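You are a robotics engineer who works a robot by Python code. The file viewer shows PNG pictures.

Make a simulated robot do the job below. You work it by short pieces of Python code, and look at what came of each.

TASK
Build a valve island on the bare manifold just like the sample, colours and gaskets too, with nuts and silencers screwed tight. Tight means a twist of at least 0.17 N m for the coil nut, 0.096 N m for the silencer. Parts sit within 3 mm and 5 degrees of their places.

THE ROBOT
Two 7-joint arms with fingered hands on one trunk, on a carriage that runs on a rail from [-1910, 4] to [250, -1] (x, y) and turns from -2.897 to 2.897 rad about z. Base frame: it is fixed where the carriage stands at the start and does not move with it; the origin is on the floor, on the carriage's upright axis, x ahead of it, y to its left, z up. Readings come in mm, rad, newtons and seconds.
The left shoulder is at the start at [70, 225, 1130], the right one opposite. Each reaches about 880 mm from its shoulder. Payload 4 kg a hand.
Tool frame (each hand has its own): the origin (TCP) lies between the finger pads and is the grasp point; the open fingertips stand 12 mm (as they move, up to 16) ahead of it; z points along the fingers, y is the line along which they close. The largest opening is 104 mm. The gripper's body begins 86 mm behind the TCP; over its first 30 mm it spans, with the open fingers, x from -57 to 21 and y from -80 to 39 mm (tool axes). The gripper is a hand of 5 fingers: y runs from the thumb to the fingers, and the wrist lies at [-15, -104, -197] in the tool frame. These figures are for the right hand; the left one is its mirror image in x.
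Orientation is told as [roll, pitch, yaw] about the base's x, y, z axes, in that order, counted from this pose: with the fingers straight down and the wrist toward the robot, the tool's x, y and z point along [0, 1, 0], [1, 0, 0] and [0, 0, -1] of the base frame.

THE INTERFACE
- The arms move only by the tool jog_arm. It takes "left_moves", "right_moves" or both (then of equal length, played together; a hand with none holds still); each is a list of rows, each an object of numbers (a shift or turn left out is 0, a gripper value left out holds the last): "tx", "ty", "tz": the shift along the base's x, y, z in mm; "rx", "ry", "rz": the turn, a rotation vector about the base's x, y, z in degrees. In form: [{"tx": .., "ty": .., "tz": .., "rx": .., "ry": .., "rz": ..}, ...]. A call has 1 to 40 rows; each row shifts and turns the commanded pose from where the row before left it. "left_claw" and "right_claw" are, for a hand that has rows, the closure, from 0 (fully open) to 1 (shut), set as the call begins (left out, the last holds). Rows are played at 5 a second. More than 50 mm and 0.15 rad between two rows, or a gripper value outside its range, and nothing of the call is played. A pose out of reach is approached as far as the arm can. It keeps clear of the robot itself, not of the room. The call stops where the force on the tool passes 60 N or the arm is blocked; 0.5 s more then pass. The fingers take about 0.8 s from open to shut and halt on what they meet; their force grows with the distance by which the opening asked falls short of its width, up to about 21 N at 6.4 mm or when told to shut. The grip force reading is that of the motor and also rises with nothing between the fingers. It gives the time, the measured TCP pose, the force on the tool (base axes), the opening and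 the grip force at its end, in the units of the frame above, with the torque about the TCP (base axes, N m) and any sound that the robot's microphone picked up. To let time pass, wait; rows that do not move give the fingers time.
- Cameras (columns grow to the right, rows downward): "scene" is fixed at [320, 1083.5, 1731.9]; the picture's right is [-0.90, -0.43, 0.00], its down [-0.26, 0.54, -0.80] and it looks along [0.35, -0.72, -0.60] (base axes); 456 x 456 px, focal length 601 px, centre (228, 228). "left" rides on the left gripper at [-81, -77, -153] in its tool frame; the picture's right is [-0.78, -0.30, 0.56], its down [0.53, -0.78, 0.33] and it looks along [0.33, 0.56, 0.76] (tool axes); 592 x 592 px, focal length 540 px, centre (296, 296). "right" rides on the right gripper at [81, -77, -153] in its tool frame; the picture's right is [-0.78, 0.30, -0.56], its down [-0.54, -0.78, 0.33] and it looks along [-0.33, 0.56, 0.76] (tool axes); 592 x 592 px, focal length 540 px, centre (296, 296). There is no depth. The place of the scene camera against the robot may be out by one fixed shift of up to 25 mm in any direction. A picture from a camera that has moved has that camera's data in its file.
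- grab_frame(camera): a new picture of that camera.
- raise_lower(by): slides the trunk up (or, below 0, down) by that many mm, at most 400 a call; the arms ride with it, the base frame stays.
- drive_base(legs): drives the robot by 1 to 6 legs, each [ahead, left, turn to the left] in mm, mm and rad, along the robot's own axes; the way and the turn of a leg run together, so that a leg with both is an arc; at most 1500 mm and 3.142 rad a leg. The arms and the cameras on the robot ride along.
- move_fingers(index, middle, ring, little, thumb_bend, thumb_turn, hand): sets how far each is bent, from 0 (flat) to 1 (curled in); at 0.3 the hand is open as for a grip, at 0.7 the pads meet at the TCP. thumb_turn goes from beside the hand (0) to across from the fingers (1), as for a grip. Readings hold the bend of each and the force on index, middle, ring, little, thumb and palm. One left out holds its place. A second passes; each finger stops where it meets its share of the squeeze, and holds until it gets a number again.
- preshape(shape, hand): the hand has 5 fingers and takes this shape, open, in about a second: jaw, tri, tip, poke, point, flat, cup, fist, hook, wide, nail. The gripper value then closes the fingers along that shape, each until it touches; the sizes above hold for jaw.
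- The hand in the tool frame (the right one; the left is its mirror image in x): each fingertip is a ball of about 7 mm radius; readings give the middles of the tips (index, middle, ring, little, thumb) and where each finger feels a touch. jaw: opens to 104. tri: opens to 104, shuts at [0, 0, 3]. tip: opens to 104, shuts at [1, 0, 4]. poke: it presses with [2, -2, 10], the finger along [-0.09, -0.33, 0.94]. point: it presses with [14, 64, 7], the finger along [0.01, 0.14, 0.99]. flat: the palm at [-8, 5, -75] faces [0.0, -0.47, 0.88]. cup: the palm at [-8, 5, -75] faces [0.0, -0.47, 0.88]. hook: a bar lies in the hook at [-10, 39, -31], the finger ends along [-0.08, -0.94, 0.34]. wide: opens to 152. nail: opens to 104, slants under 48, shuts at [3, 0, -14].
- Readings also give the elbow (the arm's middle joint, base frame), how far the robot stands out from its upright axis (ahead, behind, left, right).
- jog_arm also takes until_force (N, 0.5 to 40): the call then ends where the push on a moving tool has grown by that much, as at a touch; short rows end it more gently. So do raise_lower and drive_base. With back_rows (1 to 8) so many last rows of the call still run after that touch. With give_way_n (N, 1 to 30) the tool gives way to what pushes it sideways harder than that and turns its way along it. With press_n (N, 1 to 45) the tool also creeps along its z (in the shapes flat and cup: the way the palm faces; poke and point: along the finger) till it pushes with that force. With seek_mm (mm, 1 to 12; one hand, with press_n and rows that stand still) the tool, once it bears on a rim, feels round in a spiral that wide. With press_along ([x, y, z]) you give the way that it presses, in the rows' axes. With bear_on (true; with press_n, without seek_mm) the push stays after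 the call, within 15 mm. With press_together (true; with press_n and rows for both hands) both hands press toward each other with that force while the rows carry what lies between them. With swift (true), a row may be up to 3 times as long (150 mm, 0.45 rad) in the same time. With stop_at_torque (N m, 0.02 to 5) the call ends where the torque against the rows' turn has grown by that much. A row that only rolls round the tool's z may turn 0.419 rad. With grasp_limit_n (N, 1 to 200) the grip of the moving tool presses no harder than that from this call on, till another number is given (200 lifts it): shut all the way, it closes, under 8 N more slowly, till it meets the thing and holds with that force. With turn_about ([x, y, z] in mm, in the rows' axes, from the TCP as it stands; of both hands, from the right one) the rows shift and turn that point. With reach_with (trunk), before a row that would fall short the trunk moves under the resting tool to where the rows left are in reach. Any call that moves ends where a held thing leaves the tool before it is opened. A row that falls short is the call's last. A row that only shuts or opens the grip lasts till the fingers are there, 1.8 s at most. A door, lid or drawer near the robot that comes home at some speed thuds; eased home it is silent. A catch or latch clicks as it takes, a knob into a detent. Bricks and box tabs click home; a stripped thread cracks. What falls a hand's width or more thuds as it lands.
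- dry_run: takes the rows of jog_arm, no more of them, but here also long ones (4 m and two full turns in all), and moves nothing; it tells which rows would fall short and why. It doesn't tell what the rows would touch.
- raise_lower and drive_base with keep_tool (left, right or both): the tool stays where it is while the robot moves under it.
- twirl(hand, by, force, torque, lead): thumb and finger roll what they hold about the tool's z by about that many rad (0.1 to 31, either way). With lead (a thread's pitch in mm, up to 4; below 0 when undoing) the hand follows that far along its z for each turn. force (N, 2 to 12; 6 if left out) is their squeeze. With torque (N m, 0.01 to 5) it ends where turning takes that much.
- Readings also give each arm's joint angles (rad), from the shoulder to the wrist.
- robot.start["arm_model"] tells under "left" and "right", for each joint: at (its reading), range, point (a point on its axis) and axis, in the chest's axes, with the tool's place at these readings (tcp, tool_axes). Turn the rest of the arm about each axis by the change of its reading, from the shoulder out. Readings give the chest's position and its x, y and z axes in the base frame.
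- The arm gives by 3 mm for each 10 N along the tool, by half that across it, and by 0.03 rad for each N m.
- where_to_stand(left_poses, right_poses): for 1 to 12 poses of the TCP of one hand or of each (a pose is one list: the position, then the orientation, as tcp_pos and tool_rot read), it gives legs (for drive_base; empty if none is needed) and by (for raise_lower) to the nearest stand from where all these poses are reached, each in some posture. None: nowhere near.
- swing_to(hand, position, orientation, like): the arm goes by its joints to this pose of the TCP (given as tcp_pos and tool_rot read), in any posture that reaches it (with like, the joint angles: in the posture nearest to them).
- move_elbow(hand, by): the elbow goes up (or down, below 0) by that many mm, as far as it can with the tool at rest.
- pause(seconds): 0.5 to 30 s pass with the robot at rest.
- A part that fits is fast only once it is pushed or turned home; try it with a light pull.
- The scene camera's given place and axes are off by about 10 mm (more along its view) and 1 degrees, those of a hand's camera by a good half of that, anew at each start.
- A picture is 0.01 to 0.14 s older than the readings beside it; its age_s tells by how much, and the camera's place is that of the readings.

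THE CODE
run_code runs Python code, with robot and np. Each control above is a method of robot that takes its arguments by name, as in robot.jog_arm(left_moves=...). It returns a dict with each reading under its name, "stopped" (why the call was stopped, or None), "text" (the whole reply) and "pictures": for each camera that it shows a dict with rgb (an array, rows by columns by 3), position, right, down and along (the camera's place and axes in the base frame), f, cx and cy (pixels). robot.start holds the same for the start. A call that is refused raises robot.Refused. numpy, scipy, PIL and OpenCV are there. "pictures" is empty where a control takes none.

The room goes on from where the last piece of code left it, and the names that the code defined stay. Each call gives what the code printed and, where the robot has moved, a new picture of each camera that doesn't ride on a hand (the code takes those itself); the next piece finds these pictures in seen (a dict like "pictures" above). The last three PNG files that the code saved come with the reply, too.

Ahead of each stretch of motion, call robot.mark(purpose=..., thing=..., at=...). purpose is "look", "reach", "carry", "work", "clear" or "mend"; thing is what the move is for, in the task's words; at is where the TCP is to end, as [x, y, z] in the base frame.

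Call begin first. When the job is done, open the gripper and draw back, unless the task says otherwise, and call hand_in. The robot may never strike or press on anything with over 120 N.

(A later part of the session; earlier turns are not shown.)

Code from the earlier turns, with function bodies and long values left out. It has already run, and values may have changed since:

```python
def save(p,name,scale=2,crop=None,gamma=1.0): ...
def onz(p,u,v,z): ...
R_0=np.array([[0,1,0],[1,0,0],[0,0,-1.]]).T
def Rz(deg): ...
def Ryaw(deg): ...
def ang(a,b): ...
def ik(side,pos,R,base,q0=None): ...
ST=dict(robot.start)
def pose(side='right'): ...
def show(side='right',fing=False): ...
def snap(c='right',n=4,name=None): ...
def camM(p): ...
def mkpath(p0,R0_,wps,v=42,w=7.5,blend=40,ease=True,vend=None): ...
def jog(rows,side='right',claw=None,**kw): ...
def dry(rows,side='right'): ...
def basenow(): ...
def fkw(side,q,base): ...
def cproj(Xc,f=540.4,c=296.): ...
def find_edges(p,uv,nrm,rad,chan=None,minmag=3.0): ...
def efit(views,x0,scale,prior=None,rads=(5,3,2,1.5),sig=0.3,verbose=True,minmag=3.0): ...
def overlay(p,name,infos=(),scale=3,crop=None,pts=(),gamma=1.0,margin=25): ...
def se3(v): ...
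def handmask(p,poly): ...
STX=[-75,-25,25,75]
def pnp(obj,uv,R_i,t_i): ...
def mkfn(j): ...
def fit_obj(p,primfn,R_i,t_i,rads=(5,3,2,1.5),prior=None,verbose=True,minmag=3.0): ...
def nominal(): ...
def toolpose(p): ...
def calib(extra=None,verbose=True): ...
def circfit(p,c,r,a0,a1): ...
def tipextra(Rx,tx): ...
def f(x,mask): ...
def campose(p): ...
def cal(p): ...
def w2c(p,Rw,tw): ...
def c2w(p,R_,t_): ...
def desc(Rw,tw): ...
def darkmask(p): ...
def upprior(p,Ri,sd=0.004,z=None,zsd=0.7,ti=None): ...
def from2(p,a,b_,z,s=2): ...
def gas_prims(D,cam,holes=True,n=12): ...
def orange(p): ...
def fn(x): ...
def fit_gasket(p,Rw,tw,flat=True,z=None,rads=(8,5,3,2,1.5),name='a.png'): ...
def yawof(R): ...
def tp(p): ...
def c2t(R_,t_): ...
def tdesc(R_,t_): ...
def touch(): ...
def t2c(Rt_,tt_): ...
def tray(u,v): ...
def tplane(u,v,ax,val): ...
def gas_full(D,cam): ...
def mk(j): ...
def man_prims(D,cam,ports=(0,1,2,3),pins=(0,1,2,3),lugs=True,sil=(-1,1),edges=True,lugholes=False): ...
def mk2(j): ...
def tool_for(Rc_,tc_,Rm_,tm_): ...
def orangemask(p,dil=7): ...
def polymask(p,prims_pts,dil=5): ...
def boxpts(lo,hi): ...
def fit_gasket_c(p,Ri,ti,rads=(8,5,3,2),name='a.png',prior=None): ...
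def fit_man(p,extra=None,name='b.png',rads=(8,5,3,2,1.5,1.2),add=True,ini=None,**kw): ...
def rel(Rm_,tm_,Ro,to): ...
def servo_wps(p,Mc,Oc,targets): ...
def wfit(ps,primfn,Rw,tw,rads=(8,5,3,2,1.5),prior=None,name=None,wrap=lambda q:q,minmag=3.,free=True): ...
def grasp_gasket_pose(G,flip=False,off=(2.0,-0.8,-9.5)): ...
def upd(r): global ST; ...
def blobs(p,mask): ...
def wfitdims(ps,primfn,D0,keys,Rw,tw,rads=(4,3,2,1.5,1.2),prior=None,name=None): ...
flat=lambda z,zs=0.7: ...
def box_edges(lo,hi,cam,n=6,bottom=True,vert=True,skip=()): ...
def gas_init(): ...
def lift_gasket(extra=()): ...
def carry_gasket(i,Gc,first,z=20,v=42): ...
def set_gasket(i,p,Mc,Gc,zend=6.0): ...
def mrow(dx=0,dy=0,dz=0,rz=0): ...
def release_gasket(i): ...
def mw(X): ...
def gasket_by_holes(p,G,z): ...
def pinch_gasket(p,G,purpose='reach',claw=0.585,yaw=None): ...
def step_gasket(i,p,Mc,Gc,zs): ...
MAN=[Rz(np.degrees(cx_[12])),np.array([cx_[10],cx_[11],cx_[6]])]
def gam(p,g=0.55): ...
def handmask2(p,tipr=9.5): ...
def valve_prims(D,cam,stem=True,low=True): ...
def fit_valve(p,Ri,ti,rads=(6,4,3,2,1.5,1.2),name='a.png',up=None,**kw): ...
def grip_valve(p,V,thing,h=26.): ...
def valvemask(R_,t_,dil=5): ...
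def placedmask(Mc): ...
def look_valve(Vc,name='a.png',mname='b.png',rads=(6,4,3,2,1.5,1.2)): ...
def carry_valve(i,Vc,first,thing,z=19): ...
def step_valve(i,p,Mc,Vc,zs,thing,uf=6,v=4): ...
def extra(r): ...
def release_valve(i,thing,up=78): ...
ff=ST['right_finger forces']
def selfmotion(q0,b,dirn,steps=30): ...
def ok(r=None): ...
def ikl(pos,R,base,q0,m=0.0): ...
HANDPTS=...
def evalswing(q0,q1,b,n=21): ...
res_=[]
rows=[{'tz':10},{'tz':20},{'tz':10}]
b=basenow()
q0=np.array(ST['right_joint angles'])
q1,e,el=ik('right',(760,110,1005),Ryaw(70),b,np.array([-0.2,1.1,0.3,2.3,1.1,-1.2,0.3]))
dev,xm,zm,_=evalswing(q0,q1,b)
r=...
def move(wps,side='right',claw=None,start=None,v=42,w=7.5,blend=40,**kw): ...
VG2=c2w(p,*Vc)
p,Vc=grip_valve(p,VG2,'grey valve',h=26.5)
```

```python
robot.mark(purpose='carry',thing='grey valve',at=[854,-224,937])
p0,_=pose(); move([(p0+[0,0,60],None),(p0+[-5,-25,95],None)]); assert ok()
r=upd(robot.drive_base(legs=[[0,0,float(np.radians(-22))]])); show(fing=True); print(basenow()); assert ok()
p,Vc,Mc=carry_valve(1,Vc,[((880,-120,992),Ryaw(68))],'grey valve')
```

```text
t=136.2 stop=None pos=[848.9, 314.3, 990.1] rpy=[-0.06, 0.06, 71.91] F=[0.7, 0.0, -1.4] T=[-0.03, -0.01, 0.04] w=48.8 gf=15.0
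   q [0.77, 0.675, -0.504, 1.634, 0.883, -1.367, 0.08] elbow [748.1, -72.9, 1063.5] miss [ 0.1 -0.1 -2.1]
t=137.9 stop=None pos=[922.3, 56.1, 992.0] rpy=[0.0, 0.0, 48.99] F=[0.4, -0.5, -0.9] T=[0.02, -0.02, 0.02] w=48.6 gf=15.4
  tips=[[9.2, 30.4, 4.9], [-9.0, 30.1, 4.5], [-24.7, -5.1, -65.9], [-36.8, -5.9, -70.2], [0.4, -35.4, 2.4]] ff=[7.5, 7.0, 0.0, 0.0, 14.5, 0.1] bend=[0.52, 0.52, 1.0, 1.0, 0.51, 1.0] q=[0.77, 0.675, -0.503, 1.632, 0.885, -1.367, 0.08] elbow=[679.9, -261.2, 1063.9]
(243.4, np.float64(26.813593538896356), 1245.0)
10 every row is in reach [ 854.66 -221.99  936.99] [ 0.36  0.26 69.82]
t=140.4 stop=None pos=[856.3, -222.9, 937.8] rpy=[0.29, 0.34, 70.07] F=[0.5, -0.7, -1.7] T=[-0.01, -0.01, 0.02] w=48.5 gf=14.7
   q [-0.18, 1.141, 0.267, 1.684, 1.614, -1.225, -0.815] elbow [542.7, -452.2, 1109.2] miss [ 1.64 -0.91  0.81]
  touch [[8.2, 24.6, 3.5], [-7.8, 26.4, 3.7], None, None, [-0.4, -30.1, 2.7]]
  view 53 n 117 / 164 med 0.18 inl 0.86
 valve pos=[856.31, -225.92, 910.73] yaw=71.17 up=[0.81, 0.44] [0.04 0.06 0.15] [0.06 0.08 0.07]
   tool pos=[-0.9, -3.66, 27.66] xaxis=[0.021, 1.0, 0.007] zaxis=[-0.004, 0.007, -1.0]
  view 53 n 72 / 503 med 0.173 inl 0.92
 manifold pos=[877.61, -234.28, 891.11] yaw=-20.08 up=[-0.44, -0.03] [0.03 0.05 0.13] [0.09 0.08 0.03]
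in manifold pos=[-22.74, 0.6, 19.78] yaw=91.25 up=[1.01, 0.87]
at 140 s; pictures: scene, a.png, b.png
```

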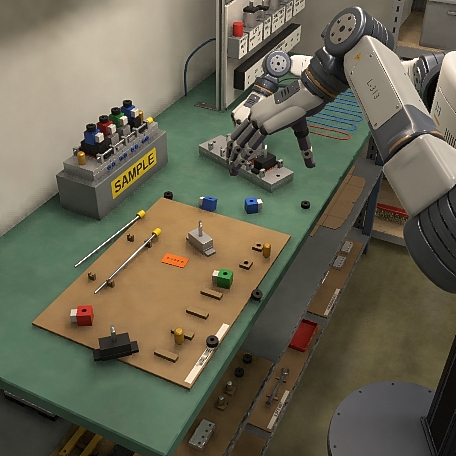

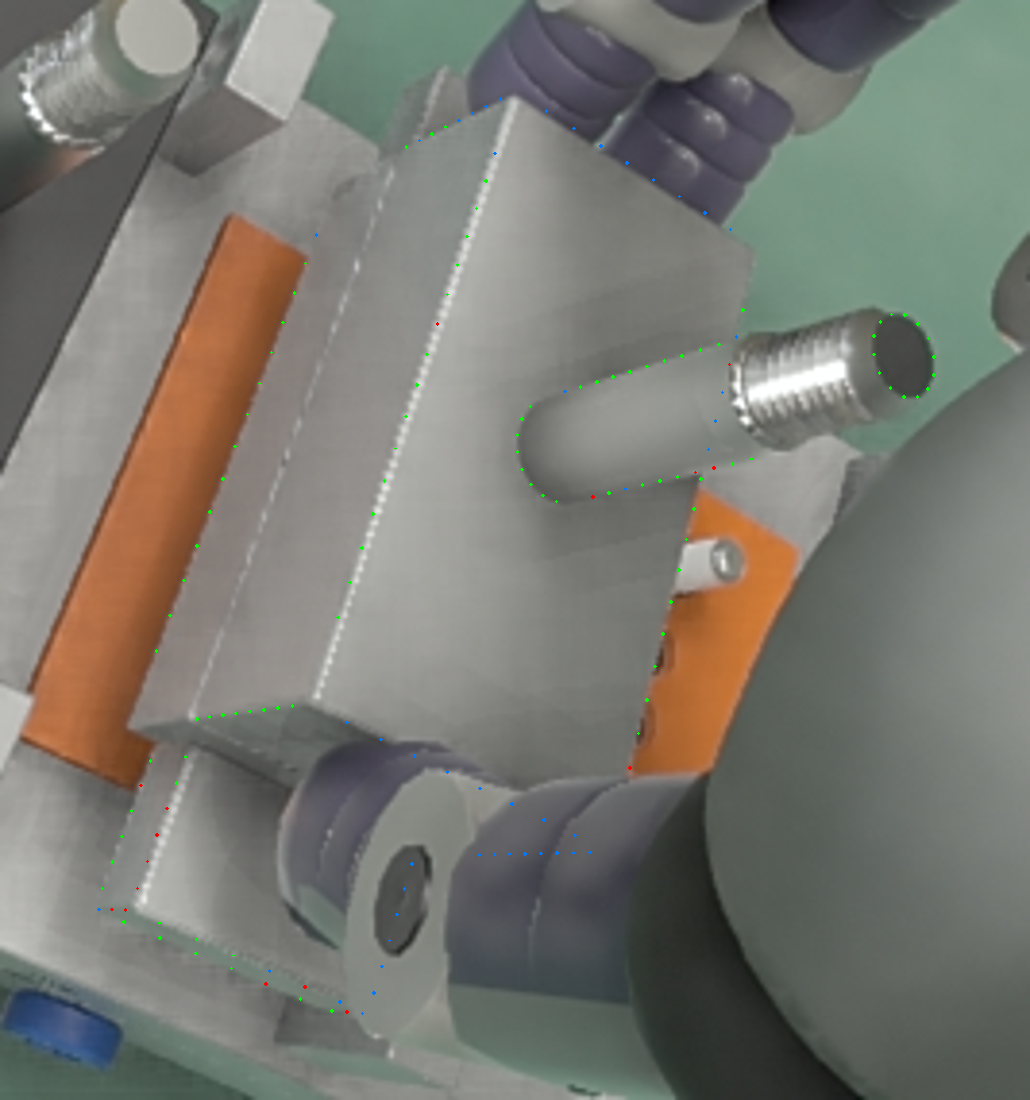

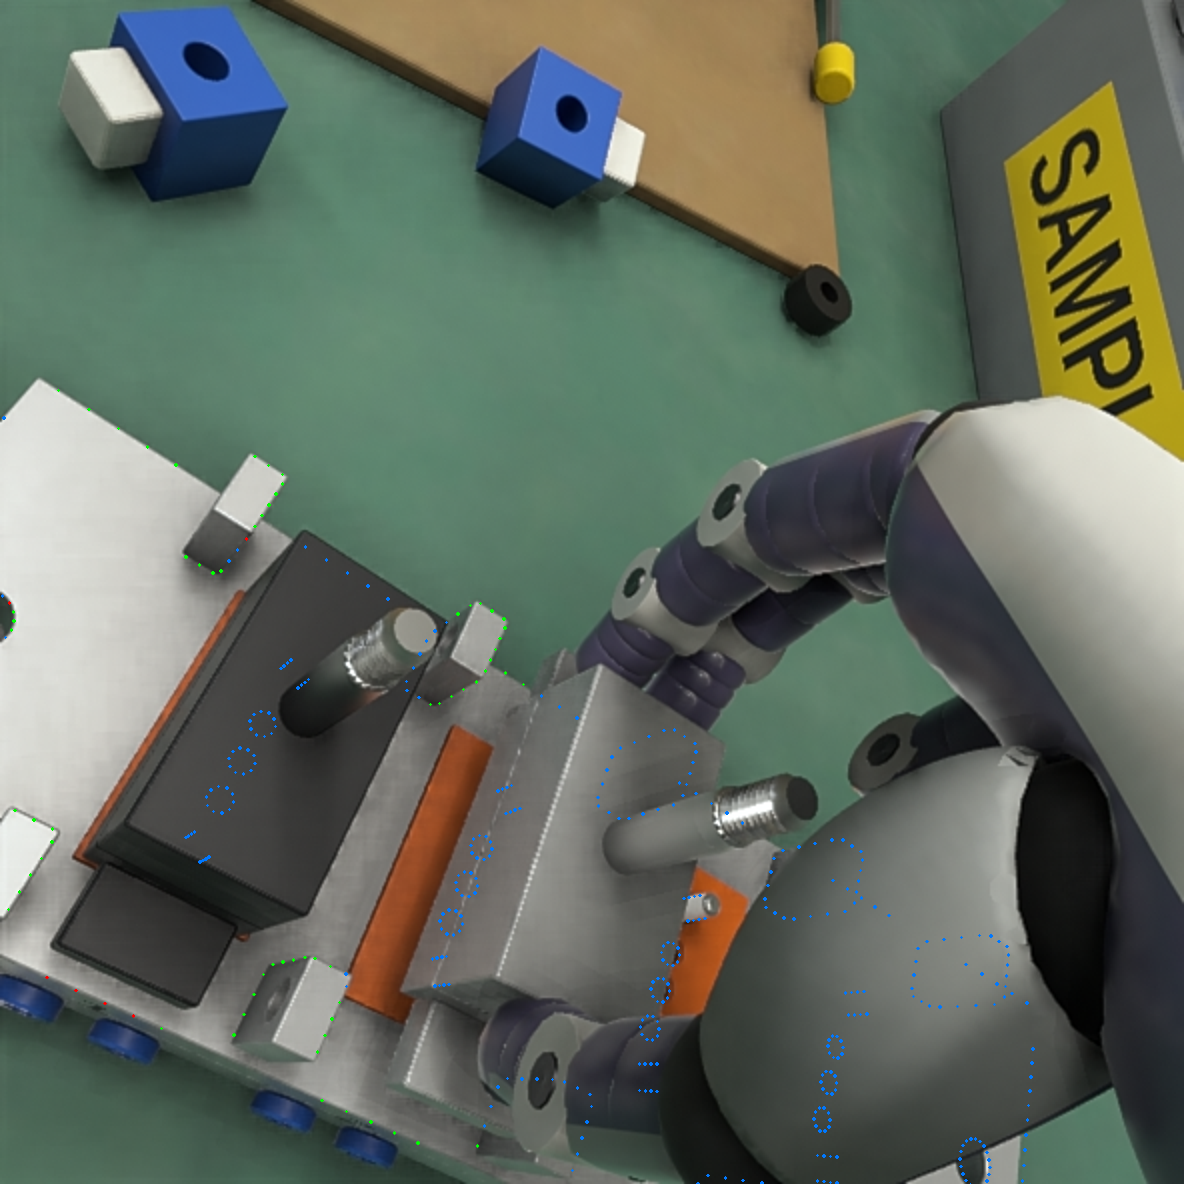

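```python
V1=fit_valve(p,Mc[0]@Rz(90),Mc[0]@[STX[0],0,2]+Mc[1],name=None,rads=(3,2,1.5,1.2)); print('valve 1',desc(*rel(*Mc,*V1)))
def step_valve(i,p,Mc,Vc,zs,thing,uf=6,v=4,bias=(-0.4,0)):
    st,wps=servo_wps(p,Mc,Vc,[(Rz(90),(STX[i]+bias[0],bias[1],z)) for z in zs])
    robot.mark(purpose='carry',thing=thing,at=[float(v) for v in wps[-1][0]])
    kw={} if uf is None else dict(until_force=uf)
    move(wps,start=st,v=v,w=2,blend=2.5,**kw)
    return look_valve(Vc,mname=None)
p,Vc,Mc=step_valve(1,p,Mc,Vc,[16.5,1.0],'grey valve')
```

```text
view 53 n 162 / 164 med 0.223 inl 0.77
 valve pos=[806.86, -207.99, 894.03] yaw=69.70 up=[0.29, 0.31] [0.03 0.02 0.1 ] [0.04 0.06 0.05]
   tool pos=[51.59, -3.66, 44.7] xaxis=[-0.005, 1.0, 0.001] zaxis=[0.004, 0.001, -1.0]
valve 1 pos=[-75.45, 0.41, 3.44] yaw=89.78 up=[0.56, 0.57]
t=142.3 stop=stopped in row 6 (right hand): the force on the tool changed by as much as was asked; the commanded pose now lies on the row's line, as far along as the tool got pos=[852.0, -223.0, 922.7] rpy=[-0.57, -0.4, 68.75] F=[1.4, 0.6, 1.2] T=[-0.03, 0.0, 0.0] w=48.3 gf=15.1
   q [-0.23, 1.101, 0.297, 1.703, 1.576, -1.185, -0.817] elbow [532.5, -448.5, 1096.5] miss [-1.85 -1.02  3.09]
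  >> ["stopped in row 6 (right hand): the force on the tool changed by as much as was asked; the commanded pose now lies on the row's line, as far along as the tool got"]
  view 54 n 116 / 164 med 0.211 inl 0.83
 valve pos=[852.79, -226.72, 896.26] yaw=69.88 up=[-0.65, -0.27] [0.04 0.07 0.15] [0.07 0.08 0.06]
   tool pos=[-1.32, -3.77, 27.04] xaxis=[0.021, 1.0, -0.001] zaxis=[-0.002, -0.001, -1.0]
  view 54 n 71 / 503 med 0.195 inl 0.75
 manifold pos=[877.46, -235.08, 891.74] yaw=-20.11 up=[-0.21, 0.16] [0.03 0.07 0.12] [0.11 0.06 0.04]
in manifold pos=[-26.02, -0.64, 4.63] yaw=89.99 up=[-0.26, -0.55]
at 142 s; pictures: scene, a.png
```

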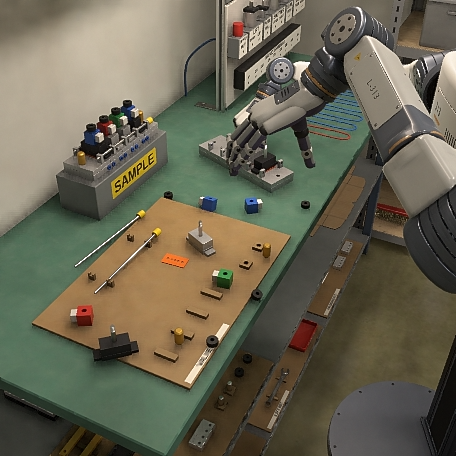

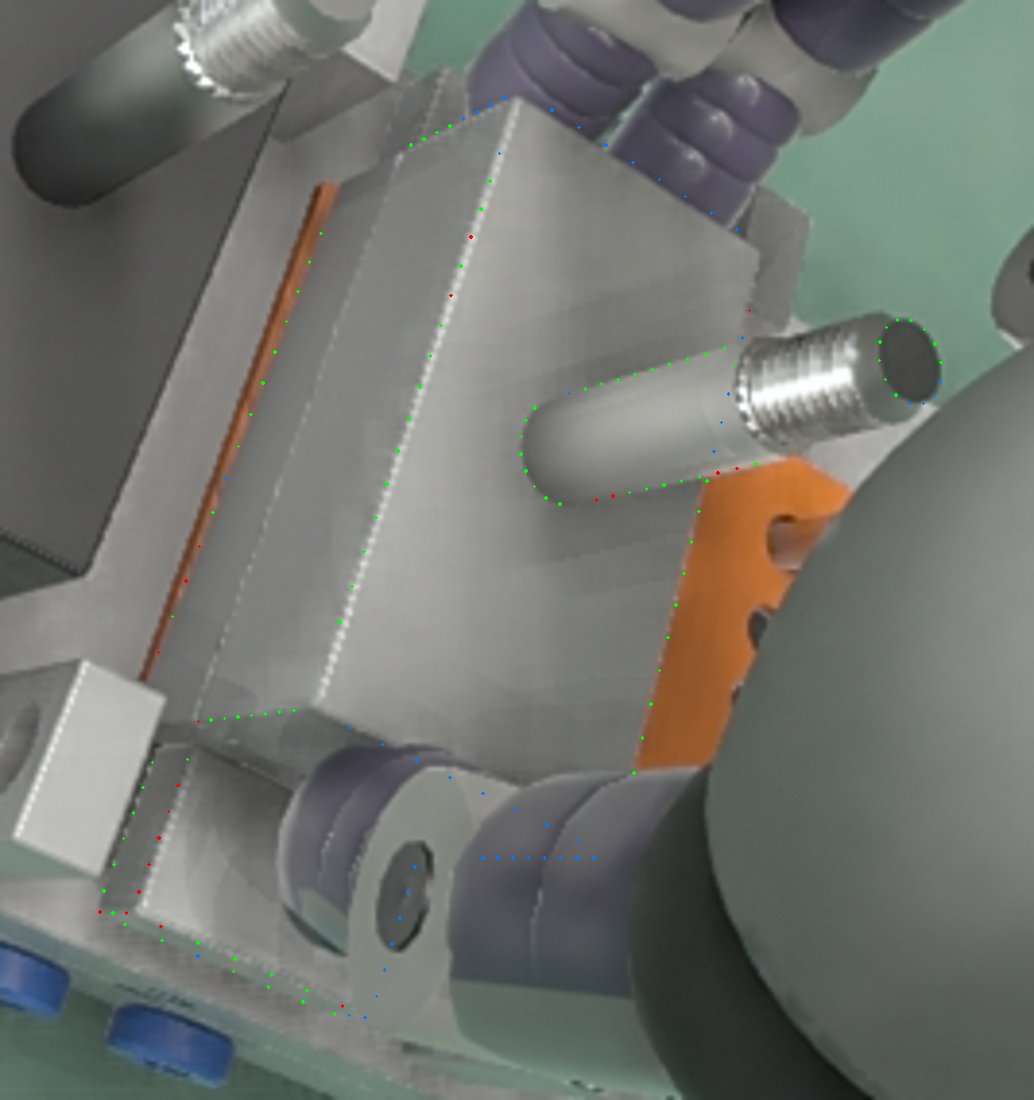

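```python
def press_valve(Vc,thing):
    p0,_=pose(); robot.mark(purpose='work',thing=thing,at=[float(v) for v in p0])
    r=jog([{}]*4,press_n=10); show(); extra(r)
    return look_valve(Vc,mname=None,name=None)
p,Vc,Mc=press_valve(Vc,'grey valve')
assert rel(*Mc,*Vc)[1][2]<5.2
release_valve(1,'grey valve')
p0,_=pose()
robot.mark(purpose='reach',thing='gasket',at=[845,217,965])
move([(p0+[0,0,72],None),((845,217,975),Ryaw(97))])
r=upd(robot.preshape(shape='nail',hand='right')); show(fing=True)
p=snap('right',4); p['mask']=darkmask(p); save(p,'r.png',2)
```

```text
t=143.4 stop=None pos=[853.1, -222.2, 921.3] rpy=[-0.86, -0.57, 68.75] F=[-0.4, -1.6, 8.4] T=[-0.05, 0.03, 0.03] w=49.0 gf=15.1
  >> []
  view 55 n 117 / 164 med 0.235 inl 0.86
 valve pos=[852.98, -225.85, 895.83] yaw=69.75 up=[-0.59, -0.21] [0.04 0.06 0.14] [0.07 0.08 0.06]
   tool pos=[-1.11, -4.02, 26.22] xaxis=[0.017, 1.0, 0.003] zaxis=[-0.006, 0.003, -1.0]
  view 55 n 64 / 503 med 0.208 inl 0.8
 manifold pos=[877.52, -234.22, 891.47] yaw=-20.05 up=[-0.31, 0.06] [0.03 0.06 0.13] [0.1  0.06 0.03]
in manifold pos=[-25.91, -0.54, 4.51] yaw=89.80 up=[-0.17, -0.36]
t=144.3 stop=None pos=[851.5, -223.4, 917.5] rpy=[-0.63, -0.52, 68.7] F=[0.2, -0.1, -0.8] T=[-0.04, 0.0, 0.0] w=74.0 gf=0.2
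t=147.7 stop=None pos=[845.5, 218.8, 975.3] rpy=[-0.17, -0.06, 96.89] F=[-0.2, 0.1, 0.4] T=[0.04, -0.01, 0.0] w=74.5 gf=0.0
   q [0.976, 0.344, -0.712, 1.29, 1.199, -1.391, -0.635] elbow [698.5, -138.7, 1076.4] miss [0.5 1.8 0.3]
t=148.6 stop=None pos=[845.5, 219.0, 975.2] rpy=[-0.11, 0.0, 96.77] F=[0.2, -0.9, -0.2] T=[0.02, 0.02, 0.02] w=97.9 gf=0.0
  tips=[[-0.7, 57.5, 2.4], [-9.5, -4.1, -41.6], [-25.3, -6.7, -55.0], [-36.3, -7.6, -61.8], [-0.1, -59.5, 0.3]] ff=[0.1, 0.1, 0.0, 0.0, 0.0, 0.0] bend=[0.31, 0.9, 0.95, 0.96, 0.34, 0.98] q=[0.974, 0.346, -0.71, 1.292, 1.199, -1.391, -0.634] elbow=[698.5, -138.7, 1076.4]
at 151 s; pictures: scene, r.png
```

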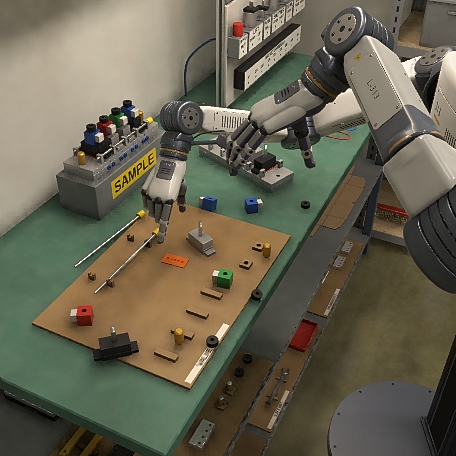

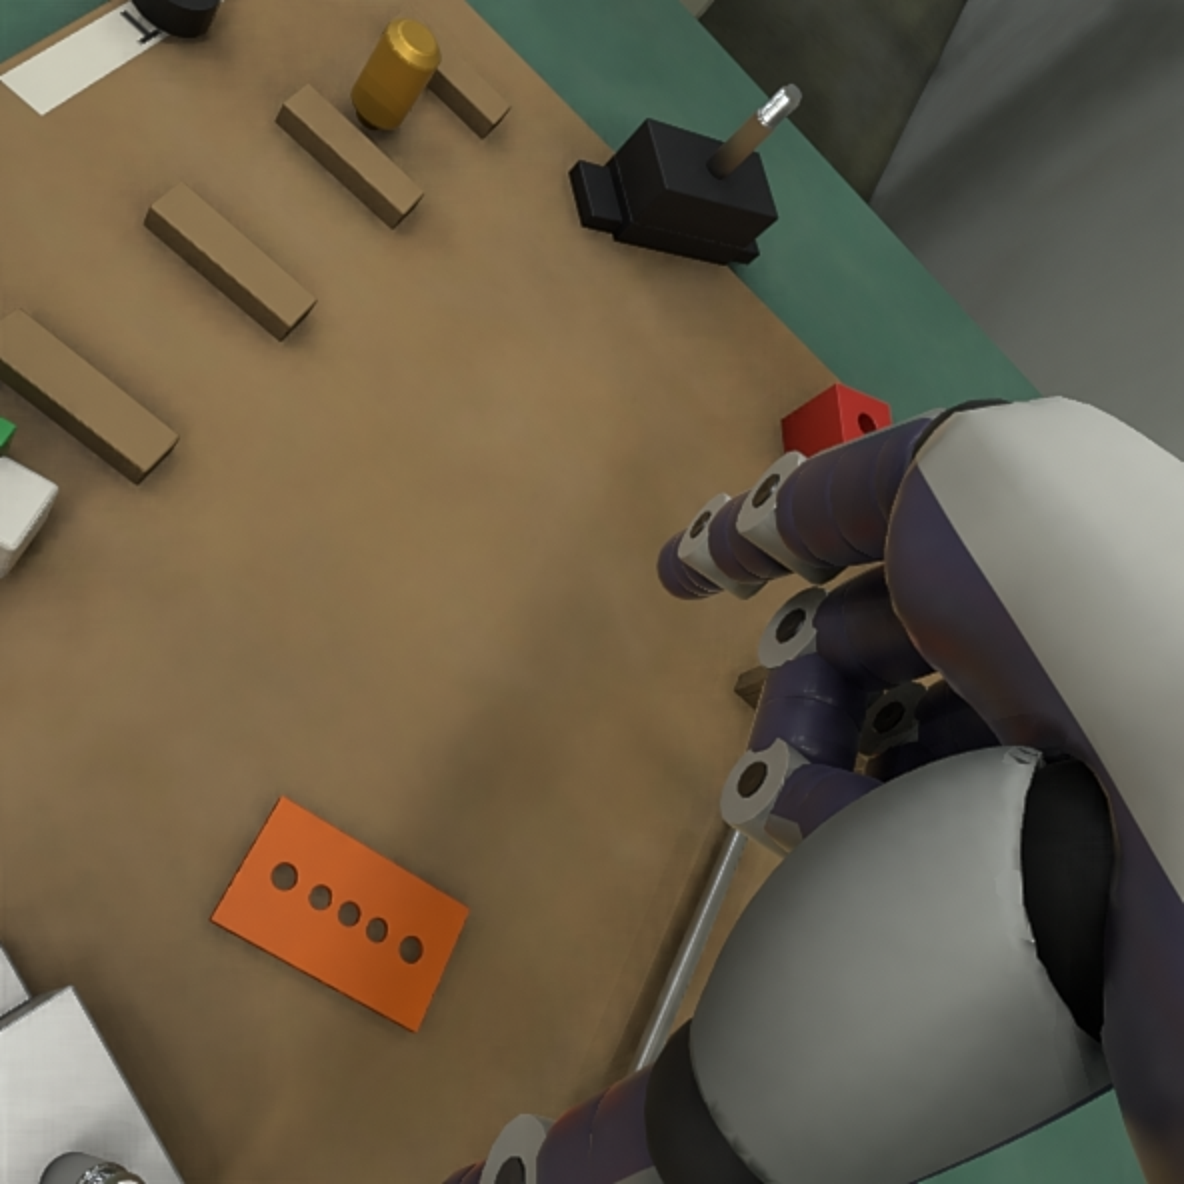

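```python
G2=gasket_by_holes(p,(Rz(4.3),np.array([843.9,214.3,872.])),872.)
q=cal(p); A,B=onz(q,73/2,987/2,901),onz(q,183/2,1184/2,901); y=ang(A,B)[0]; c=A+Rz(y)@[27.8,-14.7,-31]; print(A,y,c)
VG1=(Rz(y),c)
print('thumb prox',tplane(367,570,0,0),tplane(330,573,0,0),tplane(290,577,0,0),'mound',tplane(470,480,0,0))
def boxdist(X,V,lo,hi):
    Y=(X-V[1])@V[0]; d=np.maximum(np.maximum(np.array(lo)-Y,Y-np.array(hi)),0); return np.linalg.norm(d,axis=-1)
def thumbclear(tg,Rg,dy=0):
    caps=[((1,-29+dy,-15),(0,-53+dy,-26),9),((0,-53+dy,-26),(0,-53+dy*.5,-60),11.5),((0,-48,-70),(0,-48,-85),22)]
    out=[]
    for a,b_,r in caps:
        X=(np.array(a)+np.linspace(0,1,12)[:,None]*(np.array(b_)-a))@Rg.T+tg
        out.append(round(min(boxdist(X,VG1,(-28,-15,0),(28,15,31.5)).min(),boxdist(X,VG1,(-4.5,-4.5,0),(4.5,4.5,72)).min(),boxdist(X,VG1,(-42,-12,0),(42,12,8)).min())-r,1))
    return out
for dyaw,ox,oy in[(0,-0.5,-2.5),(0,1,-4.5),(4,1,-4.5),(7,1,-4),(4,3,-4.5)]:
    Rg=Ryaw(yawof(G2[0])+90+dyaw); tg=G2[1]-Rg@[ox,oy,0]; tg[2]=G2[1][2]-10; print(dyaw,ox,oy,thumbclear(tg,Rg))
```

```text
view 56 n 176 / 180 med 0.113 inl 0.83
 gasket pos=[844.26, 215.29, 869.83] yaw=4.29 up=[-0.94, 0.08] [0.15 0.14 0.51] [0.43 0.39 0.11]
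   tool pos=[1.95, -4.12, 105.63] xaxis=[-0.999, -0.044, -0.014] zaxis=[0.014, 0.004, -1.0]
[798.08 167.86 901.  ] -25.3 [816.94 142.69 870.  ]
thumb prox [  0.   -46.67 -46.86] [  0.   -47.99 -34.05] [  0.   -49.83 -17.88] mound [  0.   -28.24 -72.12]
0 -0.5 -2.5 [np.float64(9.2), np.float64(6.7), np.float64(12.9)]
0 1 -4.5 [np.float64(11.6), np.float64(9.1), np.float64(15.3)]
4 1 -4.5 [np.float64(13.5), np.float64(11.0), np.float64(16.9)]
7 1 -4 [np.float64(14.6), np.float64(12.1), np.float64(17.5)]
4 3 -4.5 [np.float64(14.6), np.float64(12.1), np.float64(17.6)]
at 151 s; pictures: a.png
```

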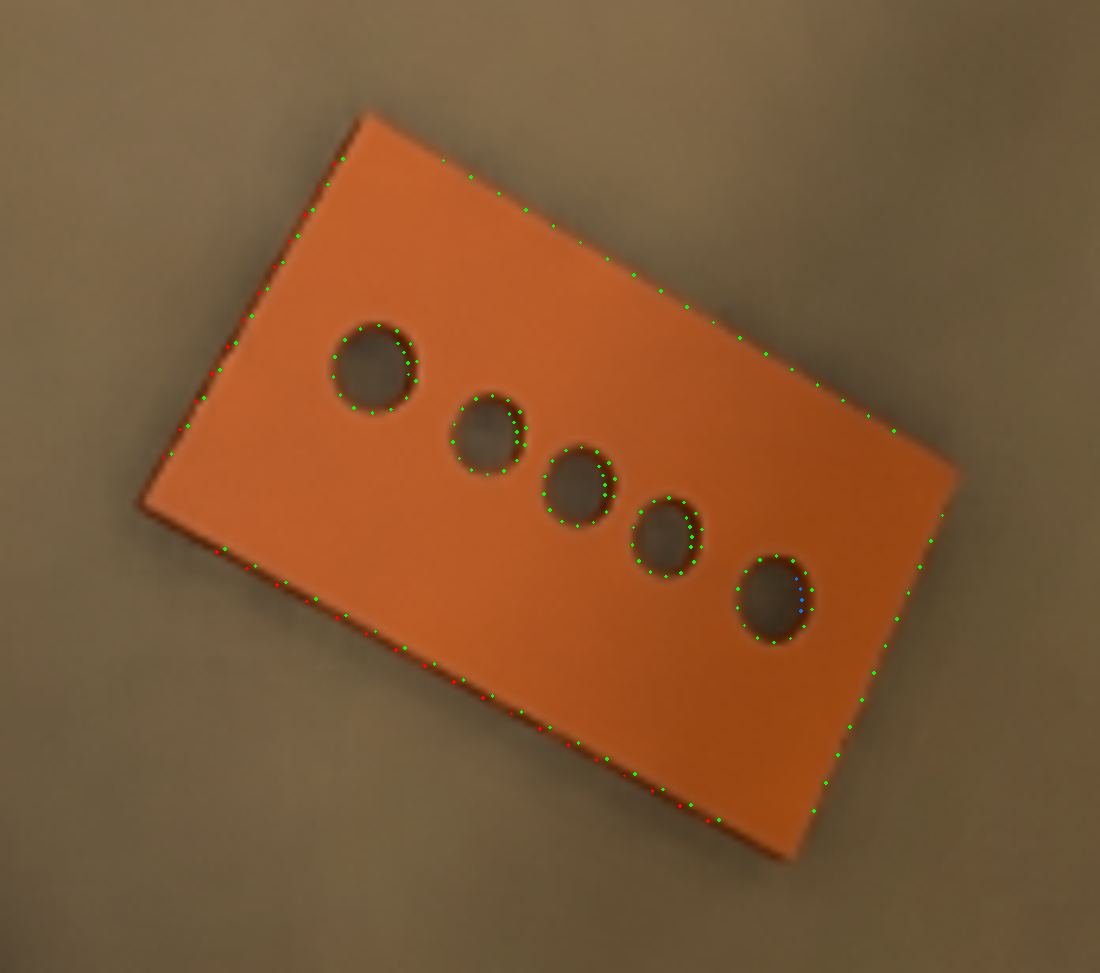

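```python
robot.mark(purpose='reach',thing='gasket',at=[844,217,864])
move([((843.7,217,897),Ryaw(94.3))],claw=0.585,v=25,blend=20)
p=snap('right',4); p['mask']=darkmask(p)
G2=gasket_by_holes(p,(Rz(4.3),np.array([844.,215,871.5])),871.5)
assert abs(G2[1][2]-871.5)<2.5
pinch_gasket(p,G2)
ff=ST['right_finger forces']
if min(ff[0],ff[4])>4: p,Gc=lift_gasket()
```

```text
t=152.7 stop=None pos=[845.0, 216.6, 896.8] rpy=[-0.06, -0.06, 94.82] F=[-0.2, 0.4, -0.7] T=[0.01, -0.02, 0.01] w=41.9 gf=0.0
   q [0.862, 0.335, -0.73, 1.234, 1.148, -1.257, -0.695] elbow [681.9, -143.7, 1048.4] miss [ 1.3 -0.4 -0.2]
Traceback (most recent call last):
  File "code82", line 5, in <module>
    G2=gasket_by_holes(p,(Rz(4.3),np.array([844.,215,871.5])),871.5)
  File "code54", line 4, in gasket_by_holes
    H=sorted(H,key=lambda c:c[0]); assert len(H)==5,H
                                          ^^^^^^^^^
AssertionError: [array([223.09, 407.02]), array([245.45, 419.97]), array([262.66, 429.9 ]), array([280.22, 440.44])]
at 153 s; pictures: scene
```

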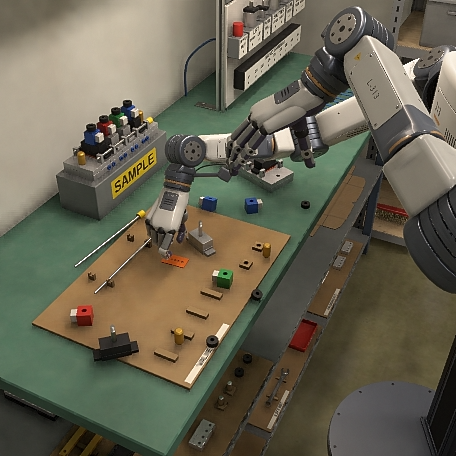

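```python
G=from2(p,(223.1,407.0),(280.2,440.4),871.5,s=1); G=(G[0],G[1]+G[0]@[5,0,0]); Ri,ti=w2c(p,*G)
Gc=fit_gasket_c(p,Ri,ti,rads=(5,4,3,2),prior=upprior(p,Ri,0.004)); G2=c2w(p,*Gc); save(p,'r.png',2)
```

```text
view 57 n 162 / 180 med 0.091 inl 1.0
 gasket pos=[844.14, 214.9, 870.64] yaw=4.44 up=[-0.22, 0.25] [0.11 0.1  0.26] [0.25 0.19 0.08]
   tool pos=[0.4, -1.85, 26.08] xaxis=[-1.0, -0.006, -0.003] zaxis=[0.003, 0.006, -1.0]
at 153 s; pictures: a.png, r.png
```

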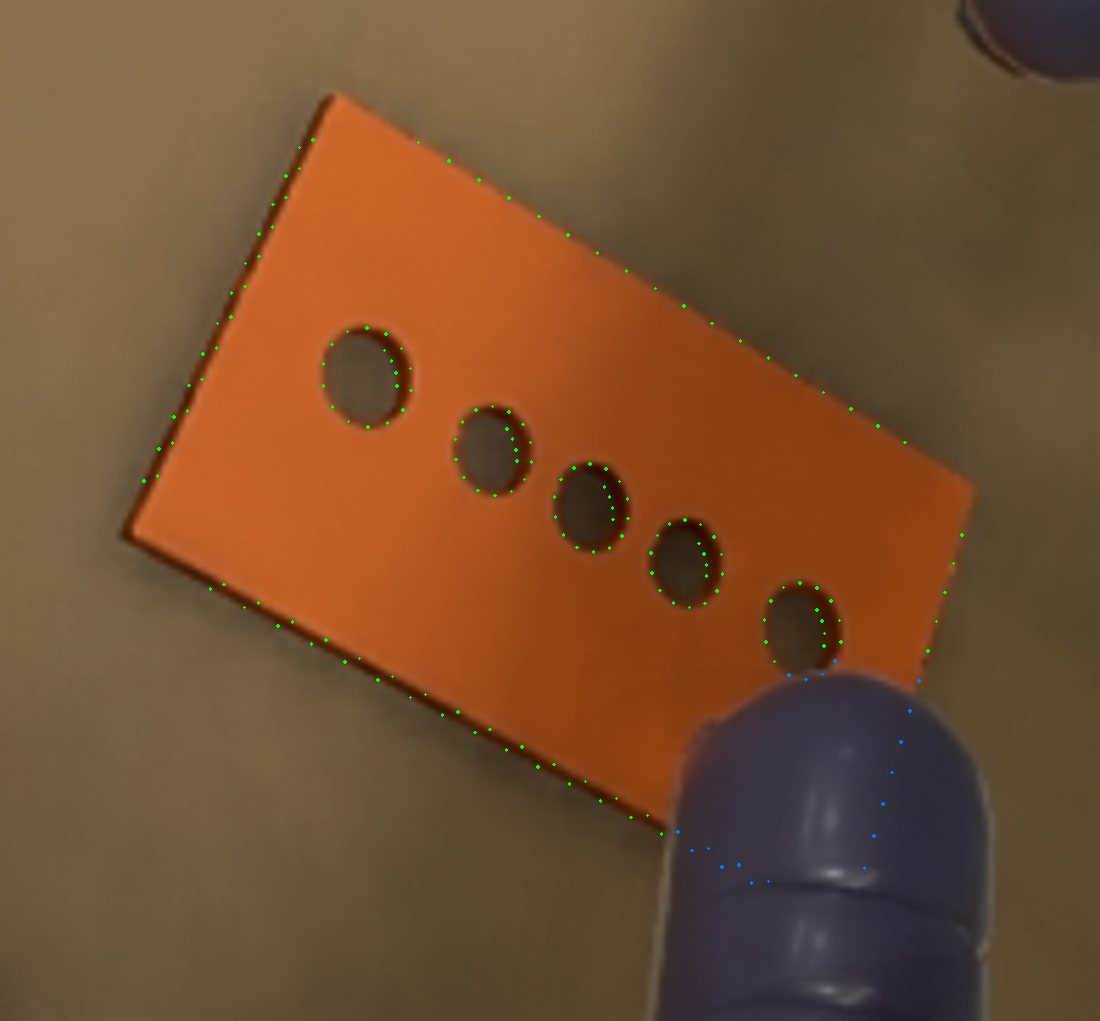

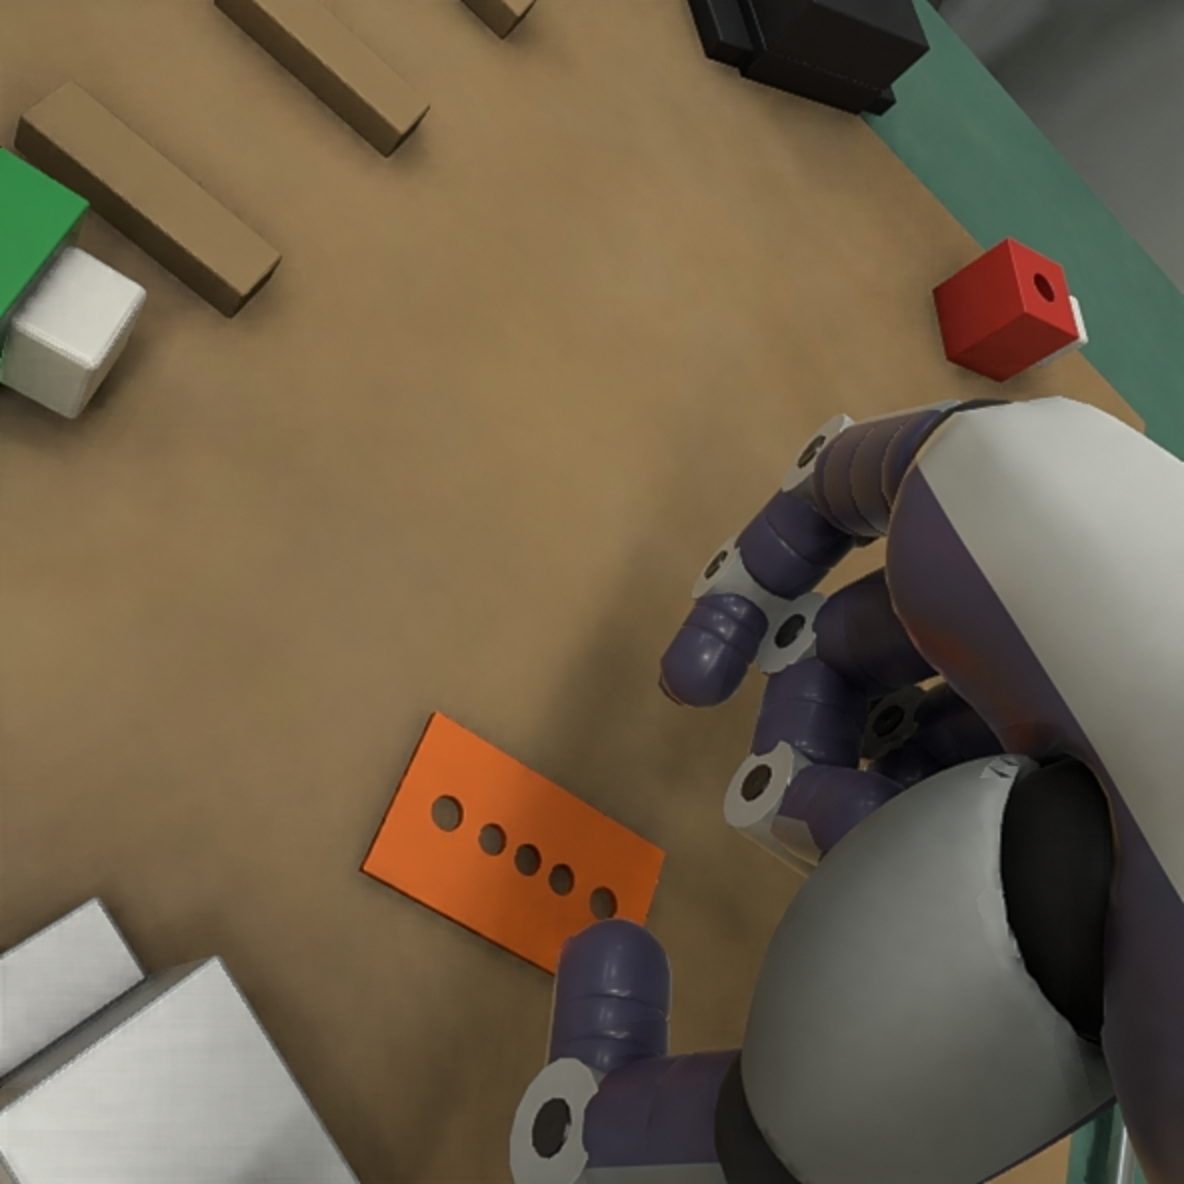

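```python
print(ST['right_fingertips'])
def pinch_gasket(p,G,purpose='reach'):
    y=yawof(G[0])+90; cur=yawof(pose()[1]@R_0.T); tips=np.array(ST['right_fingertips']); ym=(tips[0,1]+tips[4,1])/2
    y=y+180*round((cur-y)/180); Rg=Ryaw(y); tg=G[1]-Rg@[-0.5,ym-0.3,0]; tg[2]=G[1][2]-9.0+3
    robot.mark(purpose=purpose,thing='gasket',at=[float(v) for v in tg])
    move([(tg+[0,0,18],Rg),(tg,None)],start=tp(p),v=20,blend=12)
    for k in range(3):
        r=jog([{}]*(6 if k==0 else 3),press_n=3); show(); touch()
        ff=ST['right_finger forces']
        if ff[0]+ff[4]>2: break
    r=jog([{}]*5,claw=1.0,press_n=3,grasp_limit_n=6); show(fing=True); touch()
pinch_gasket(p,G2)
ff=ST['right_finger forces']
if min(ff[0],ff[4])>4: p,Gc=lift_gasket()
```

```text
[[1.0, 27.1, -14.3], [-8.9, -3.3, -47.3], [-25.2, -6.3, -56.7], [-35.2, -8.4, -62.5], [0.5, -25.8, -14.7]]
t=153.8 stop=None pos=[843.9, 215.6, 865.7] rpy=[-0.11, -0.06, 94.31] F=[-0.2, -0.3, 0.3] T=[-0.04, -0.01, 0.0] w=42.1 gf=0.1
   q [0.824, 0.323, -0.735, 1.189, 1.136, -1.201, -0.735] elbow [671.3, -139.9, 1035.4] miss [0.23 1.09 1.06]
t=155.3 stop=None pos=[844.5, 215.4, 860.6] rpy=[-0.23, -0.17, 94.19] F=[-1.5, 0.5, 4.0] T=[-0.02, 0.0, -0.03] w=43.3 gf=0.1
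  touch [[5.9, 24.6, -6.6], None, None, None, [-2.7, -23.4, -7.2]]
t=156.9 stop=None pos=[844.5, 215.5, 860.6] rpy=[-0.11, -0.17, 94.19] F=[-0.8, 0.0, 3.6] T=[0.02, 0.02, 0.0] w=28.1 gf=5.9
  tips=[[3.2, 14.7, -14.0], [-8.8, -2.8, -47.4], [-25.0, -6.9, -55.1], [-35.4, -7.9, -61.8], [1.2, -28.2, -15.1]] ff=[4.1, 0.0, 0.0, 0.0, 3.3, 0.0] bend=[0.73, 0.93, 0.95, 0.96, 0.43, 1.0] q=[0.819, 0.321, -0.735, 1.182, 1.136, -1.194, -0.742] elbow=[670.1, -144.9, 1034.8]
  touch [[1.5, 10.9, -7.8], None, None, None, [-1.2, -22.4, -8.3]]
at 157 s; pictures: scene
```

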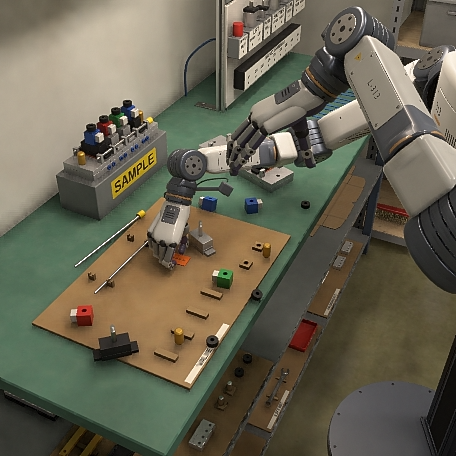

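```python
r=jog([{}]*2); show(fing=True); ff=ST['right_finger forces']; assert min(ff[0],ff[4])>4
p,Gc=lift_gasket()
a,b_=c2t(*Gc); assert max((b_+a@[0,16,0])[2],(b_+a@[0,-16,0])[2])<-8.3
def carry_gasket(i,Gc,first,z=19,v=42):
    pt,Rt=tool_for(*Gc,Rz(-90),(STX[i],0,z))
    wps=first+[(pt+[0,0,36],Rt),(pt,None)]
    robot.mark(purpose='carry',thing='gasket',at=[float(v) for v in pt])
    move(wps,v=v); touch(); assert ok()
    p=snap('right',4); p['mask']=darkmask(p)
    Gc=fit_gasket_c(p,*Gc); Mc=fit_man(p,orangemask(p)|placedmask(w2c(p,*MAN)))
    print('in manifold',desc(*rel(*Mc,*Gc))); return p,Gc,Mc
w=mw((72,85,0)); w[2]=968
p,Gc,Mc=carry_gasket(3,Gc,[((852,220,962),Ryaw(88)),(w,Ryaw(-15))])
```

```text
t=157.8 stop=None pos=[843.1, 212.7, 862.1] rpy=[-0.23, 0.06, 94.19] F=[1.2, -1.9, 5.1] T=[0.0, 0.02, 0.0] w=26.5 gf=5.5
  tips=[[3.3, 17.3, -13.9], [-8.5, -2.3, -55.6], [-24.6, -6.0, -62.8], [-35.7, -8.0, -69.1], [2.3, -25.3, -15.4]] ff=[8.0, 0.1, 0.0, 0.0, 9.7, 0.0] bend=[0.72, 0.99, 1.0, 1.0, 0.48, 1.0] q=[0.819, 0.323, -0.735, 1.183, 1.134, -1.196, -0.742] elbow=[670.1, -144.9, 1034.8]
t=159.4 stop=None pos=[843.9, 214.3, 897.1] rpy=[-0.11, -0.06, 94.19] F=[0.7, 0.1, 0.3] T=[0.02, 0.0, 0.02] w=26.1 gf=5.9
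  tips=[[3.3, 17.3, -13.9], [-9.3, -1.8, -58.7], [-24.4, -5.5, -66.6], [-36.9, -6.1, -71.3], [0.6, -26.3, -14.1]] ff=[5.1, 0.1, 0.0, 0.0, 5.2, 0.0] bend=[0.72, 1.0, 1.0, 1.0, 0.48, 1.0] q=[0.853, 0.34, -0.724, 1.251, 1.14, -1.258, -0.679] elbow=[680.0, -148.5, 1045.1]
  touch [[-0.8, 11.9, -7.3], None, None, None, [-2.2, -20.6, -6.6]]
  view 58 n 146 / 180 med 0.111 inl 0.98
 gasket pos=[843.89, 209.65, 906.64] yaw=3.88 up=[-1.79, -0.26] [0.1 0.1 0.2] [0.22 0.16 0.08]
   tool pos=[0.18, -5.0, -9.04] xaxis=[-1.0, -0.005, -0.031] zaxis=[0.031, -0.001, -1.0]
edges [ 0.09 11.   -9.06] [  0.27 -21.    -9.02]
t=163.8 stop=None pos=[952.4, -261.1, 899.3] rpy=[1.89, -0.29, -19.71] F=[0.6, 0.4, -0.1] T=[0.03, -0.01, 0.0] w=26.0 gf=6.2
   q [0.106, 0.998, -0.042, 1.679, 0.501, -1.288, 0.977] elbow [569.8, -407.4, 1062.8] miss [-0.74  0.28 -1.74]
  touch [[-1.1, 12.0, -8.8], None, None, None, [-2.0, -19.2, -6.8]]
  view 59 n 145 / 180 med 0.133 inl 0.97
 gasket pos=[948.72, -260.61, 908.84] yaw=-109.89 up=[0.0, 1.25] [0.1  0.1  0.21] [0.24 0.17 0.09]
   tool pos=[0.12, -5.04, -8.9] xaxis=[-0.999, -0.004, -0.054] zaxis=[0.054, -0.003, -0.999]
  view 59 n 84 / 538 med 0.157 inl 0.94
 manifold pos=[878.17, -234.75, 890.82] yaw=-19.88 up=[-0.13, 0.01] [0.08 0.07 0.23] [0.1  0.07 0.03]
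in manifold pos=[75.18, -0.32, 17.86] yaw=-90.01 up=[-0.3, 1.21]
at 164 s; pictures: scene, a.png, b.png
```

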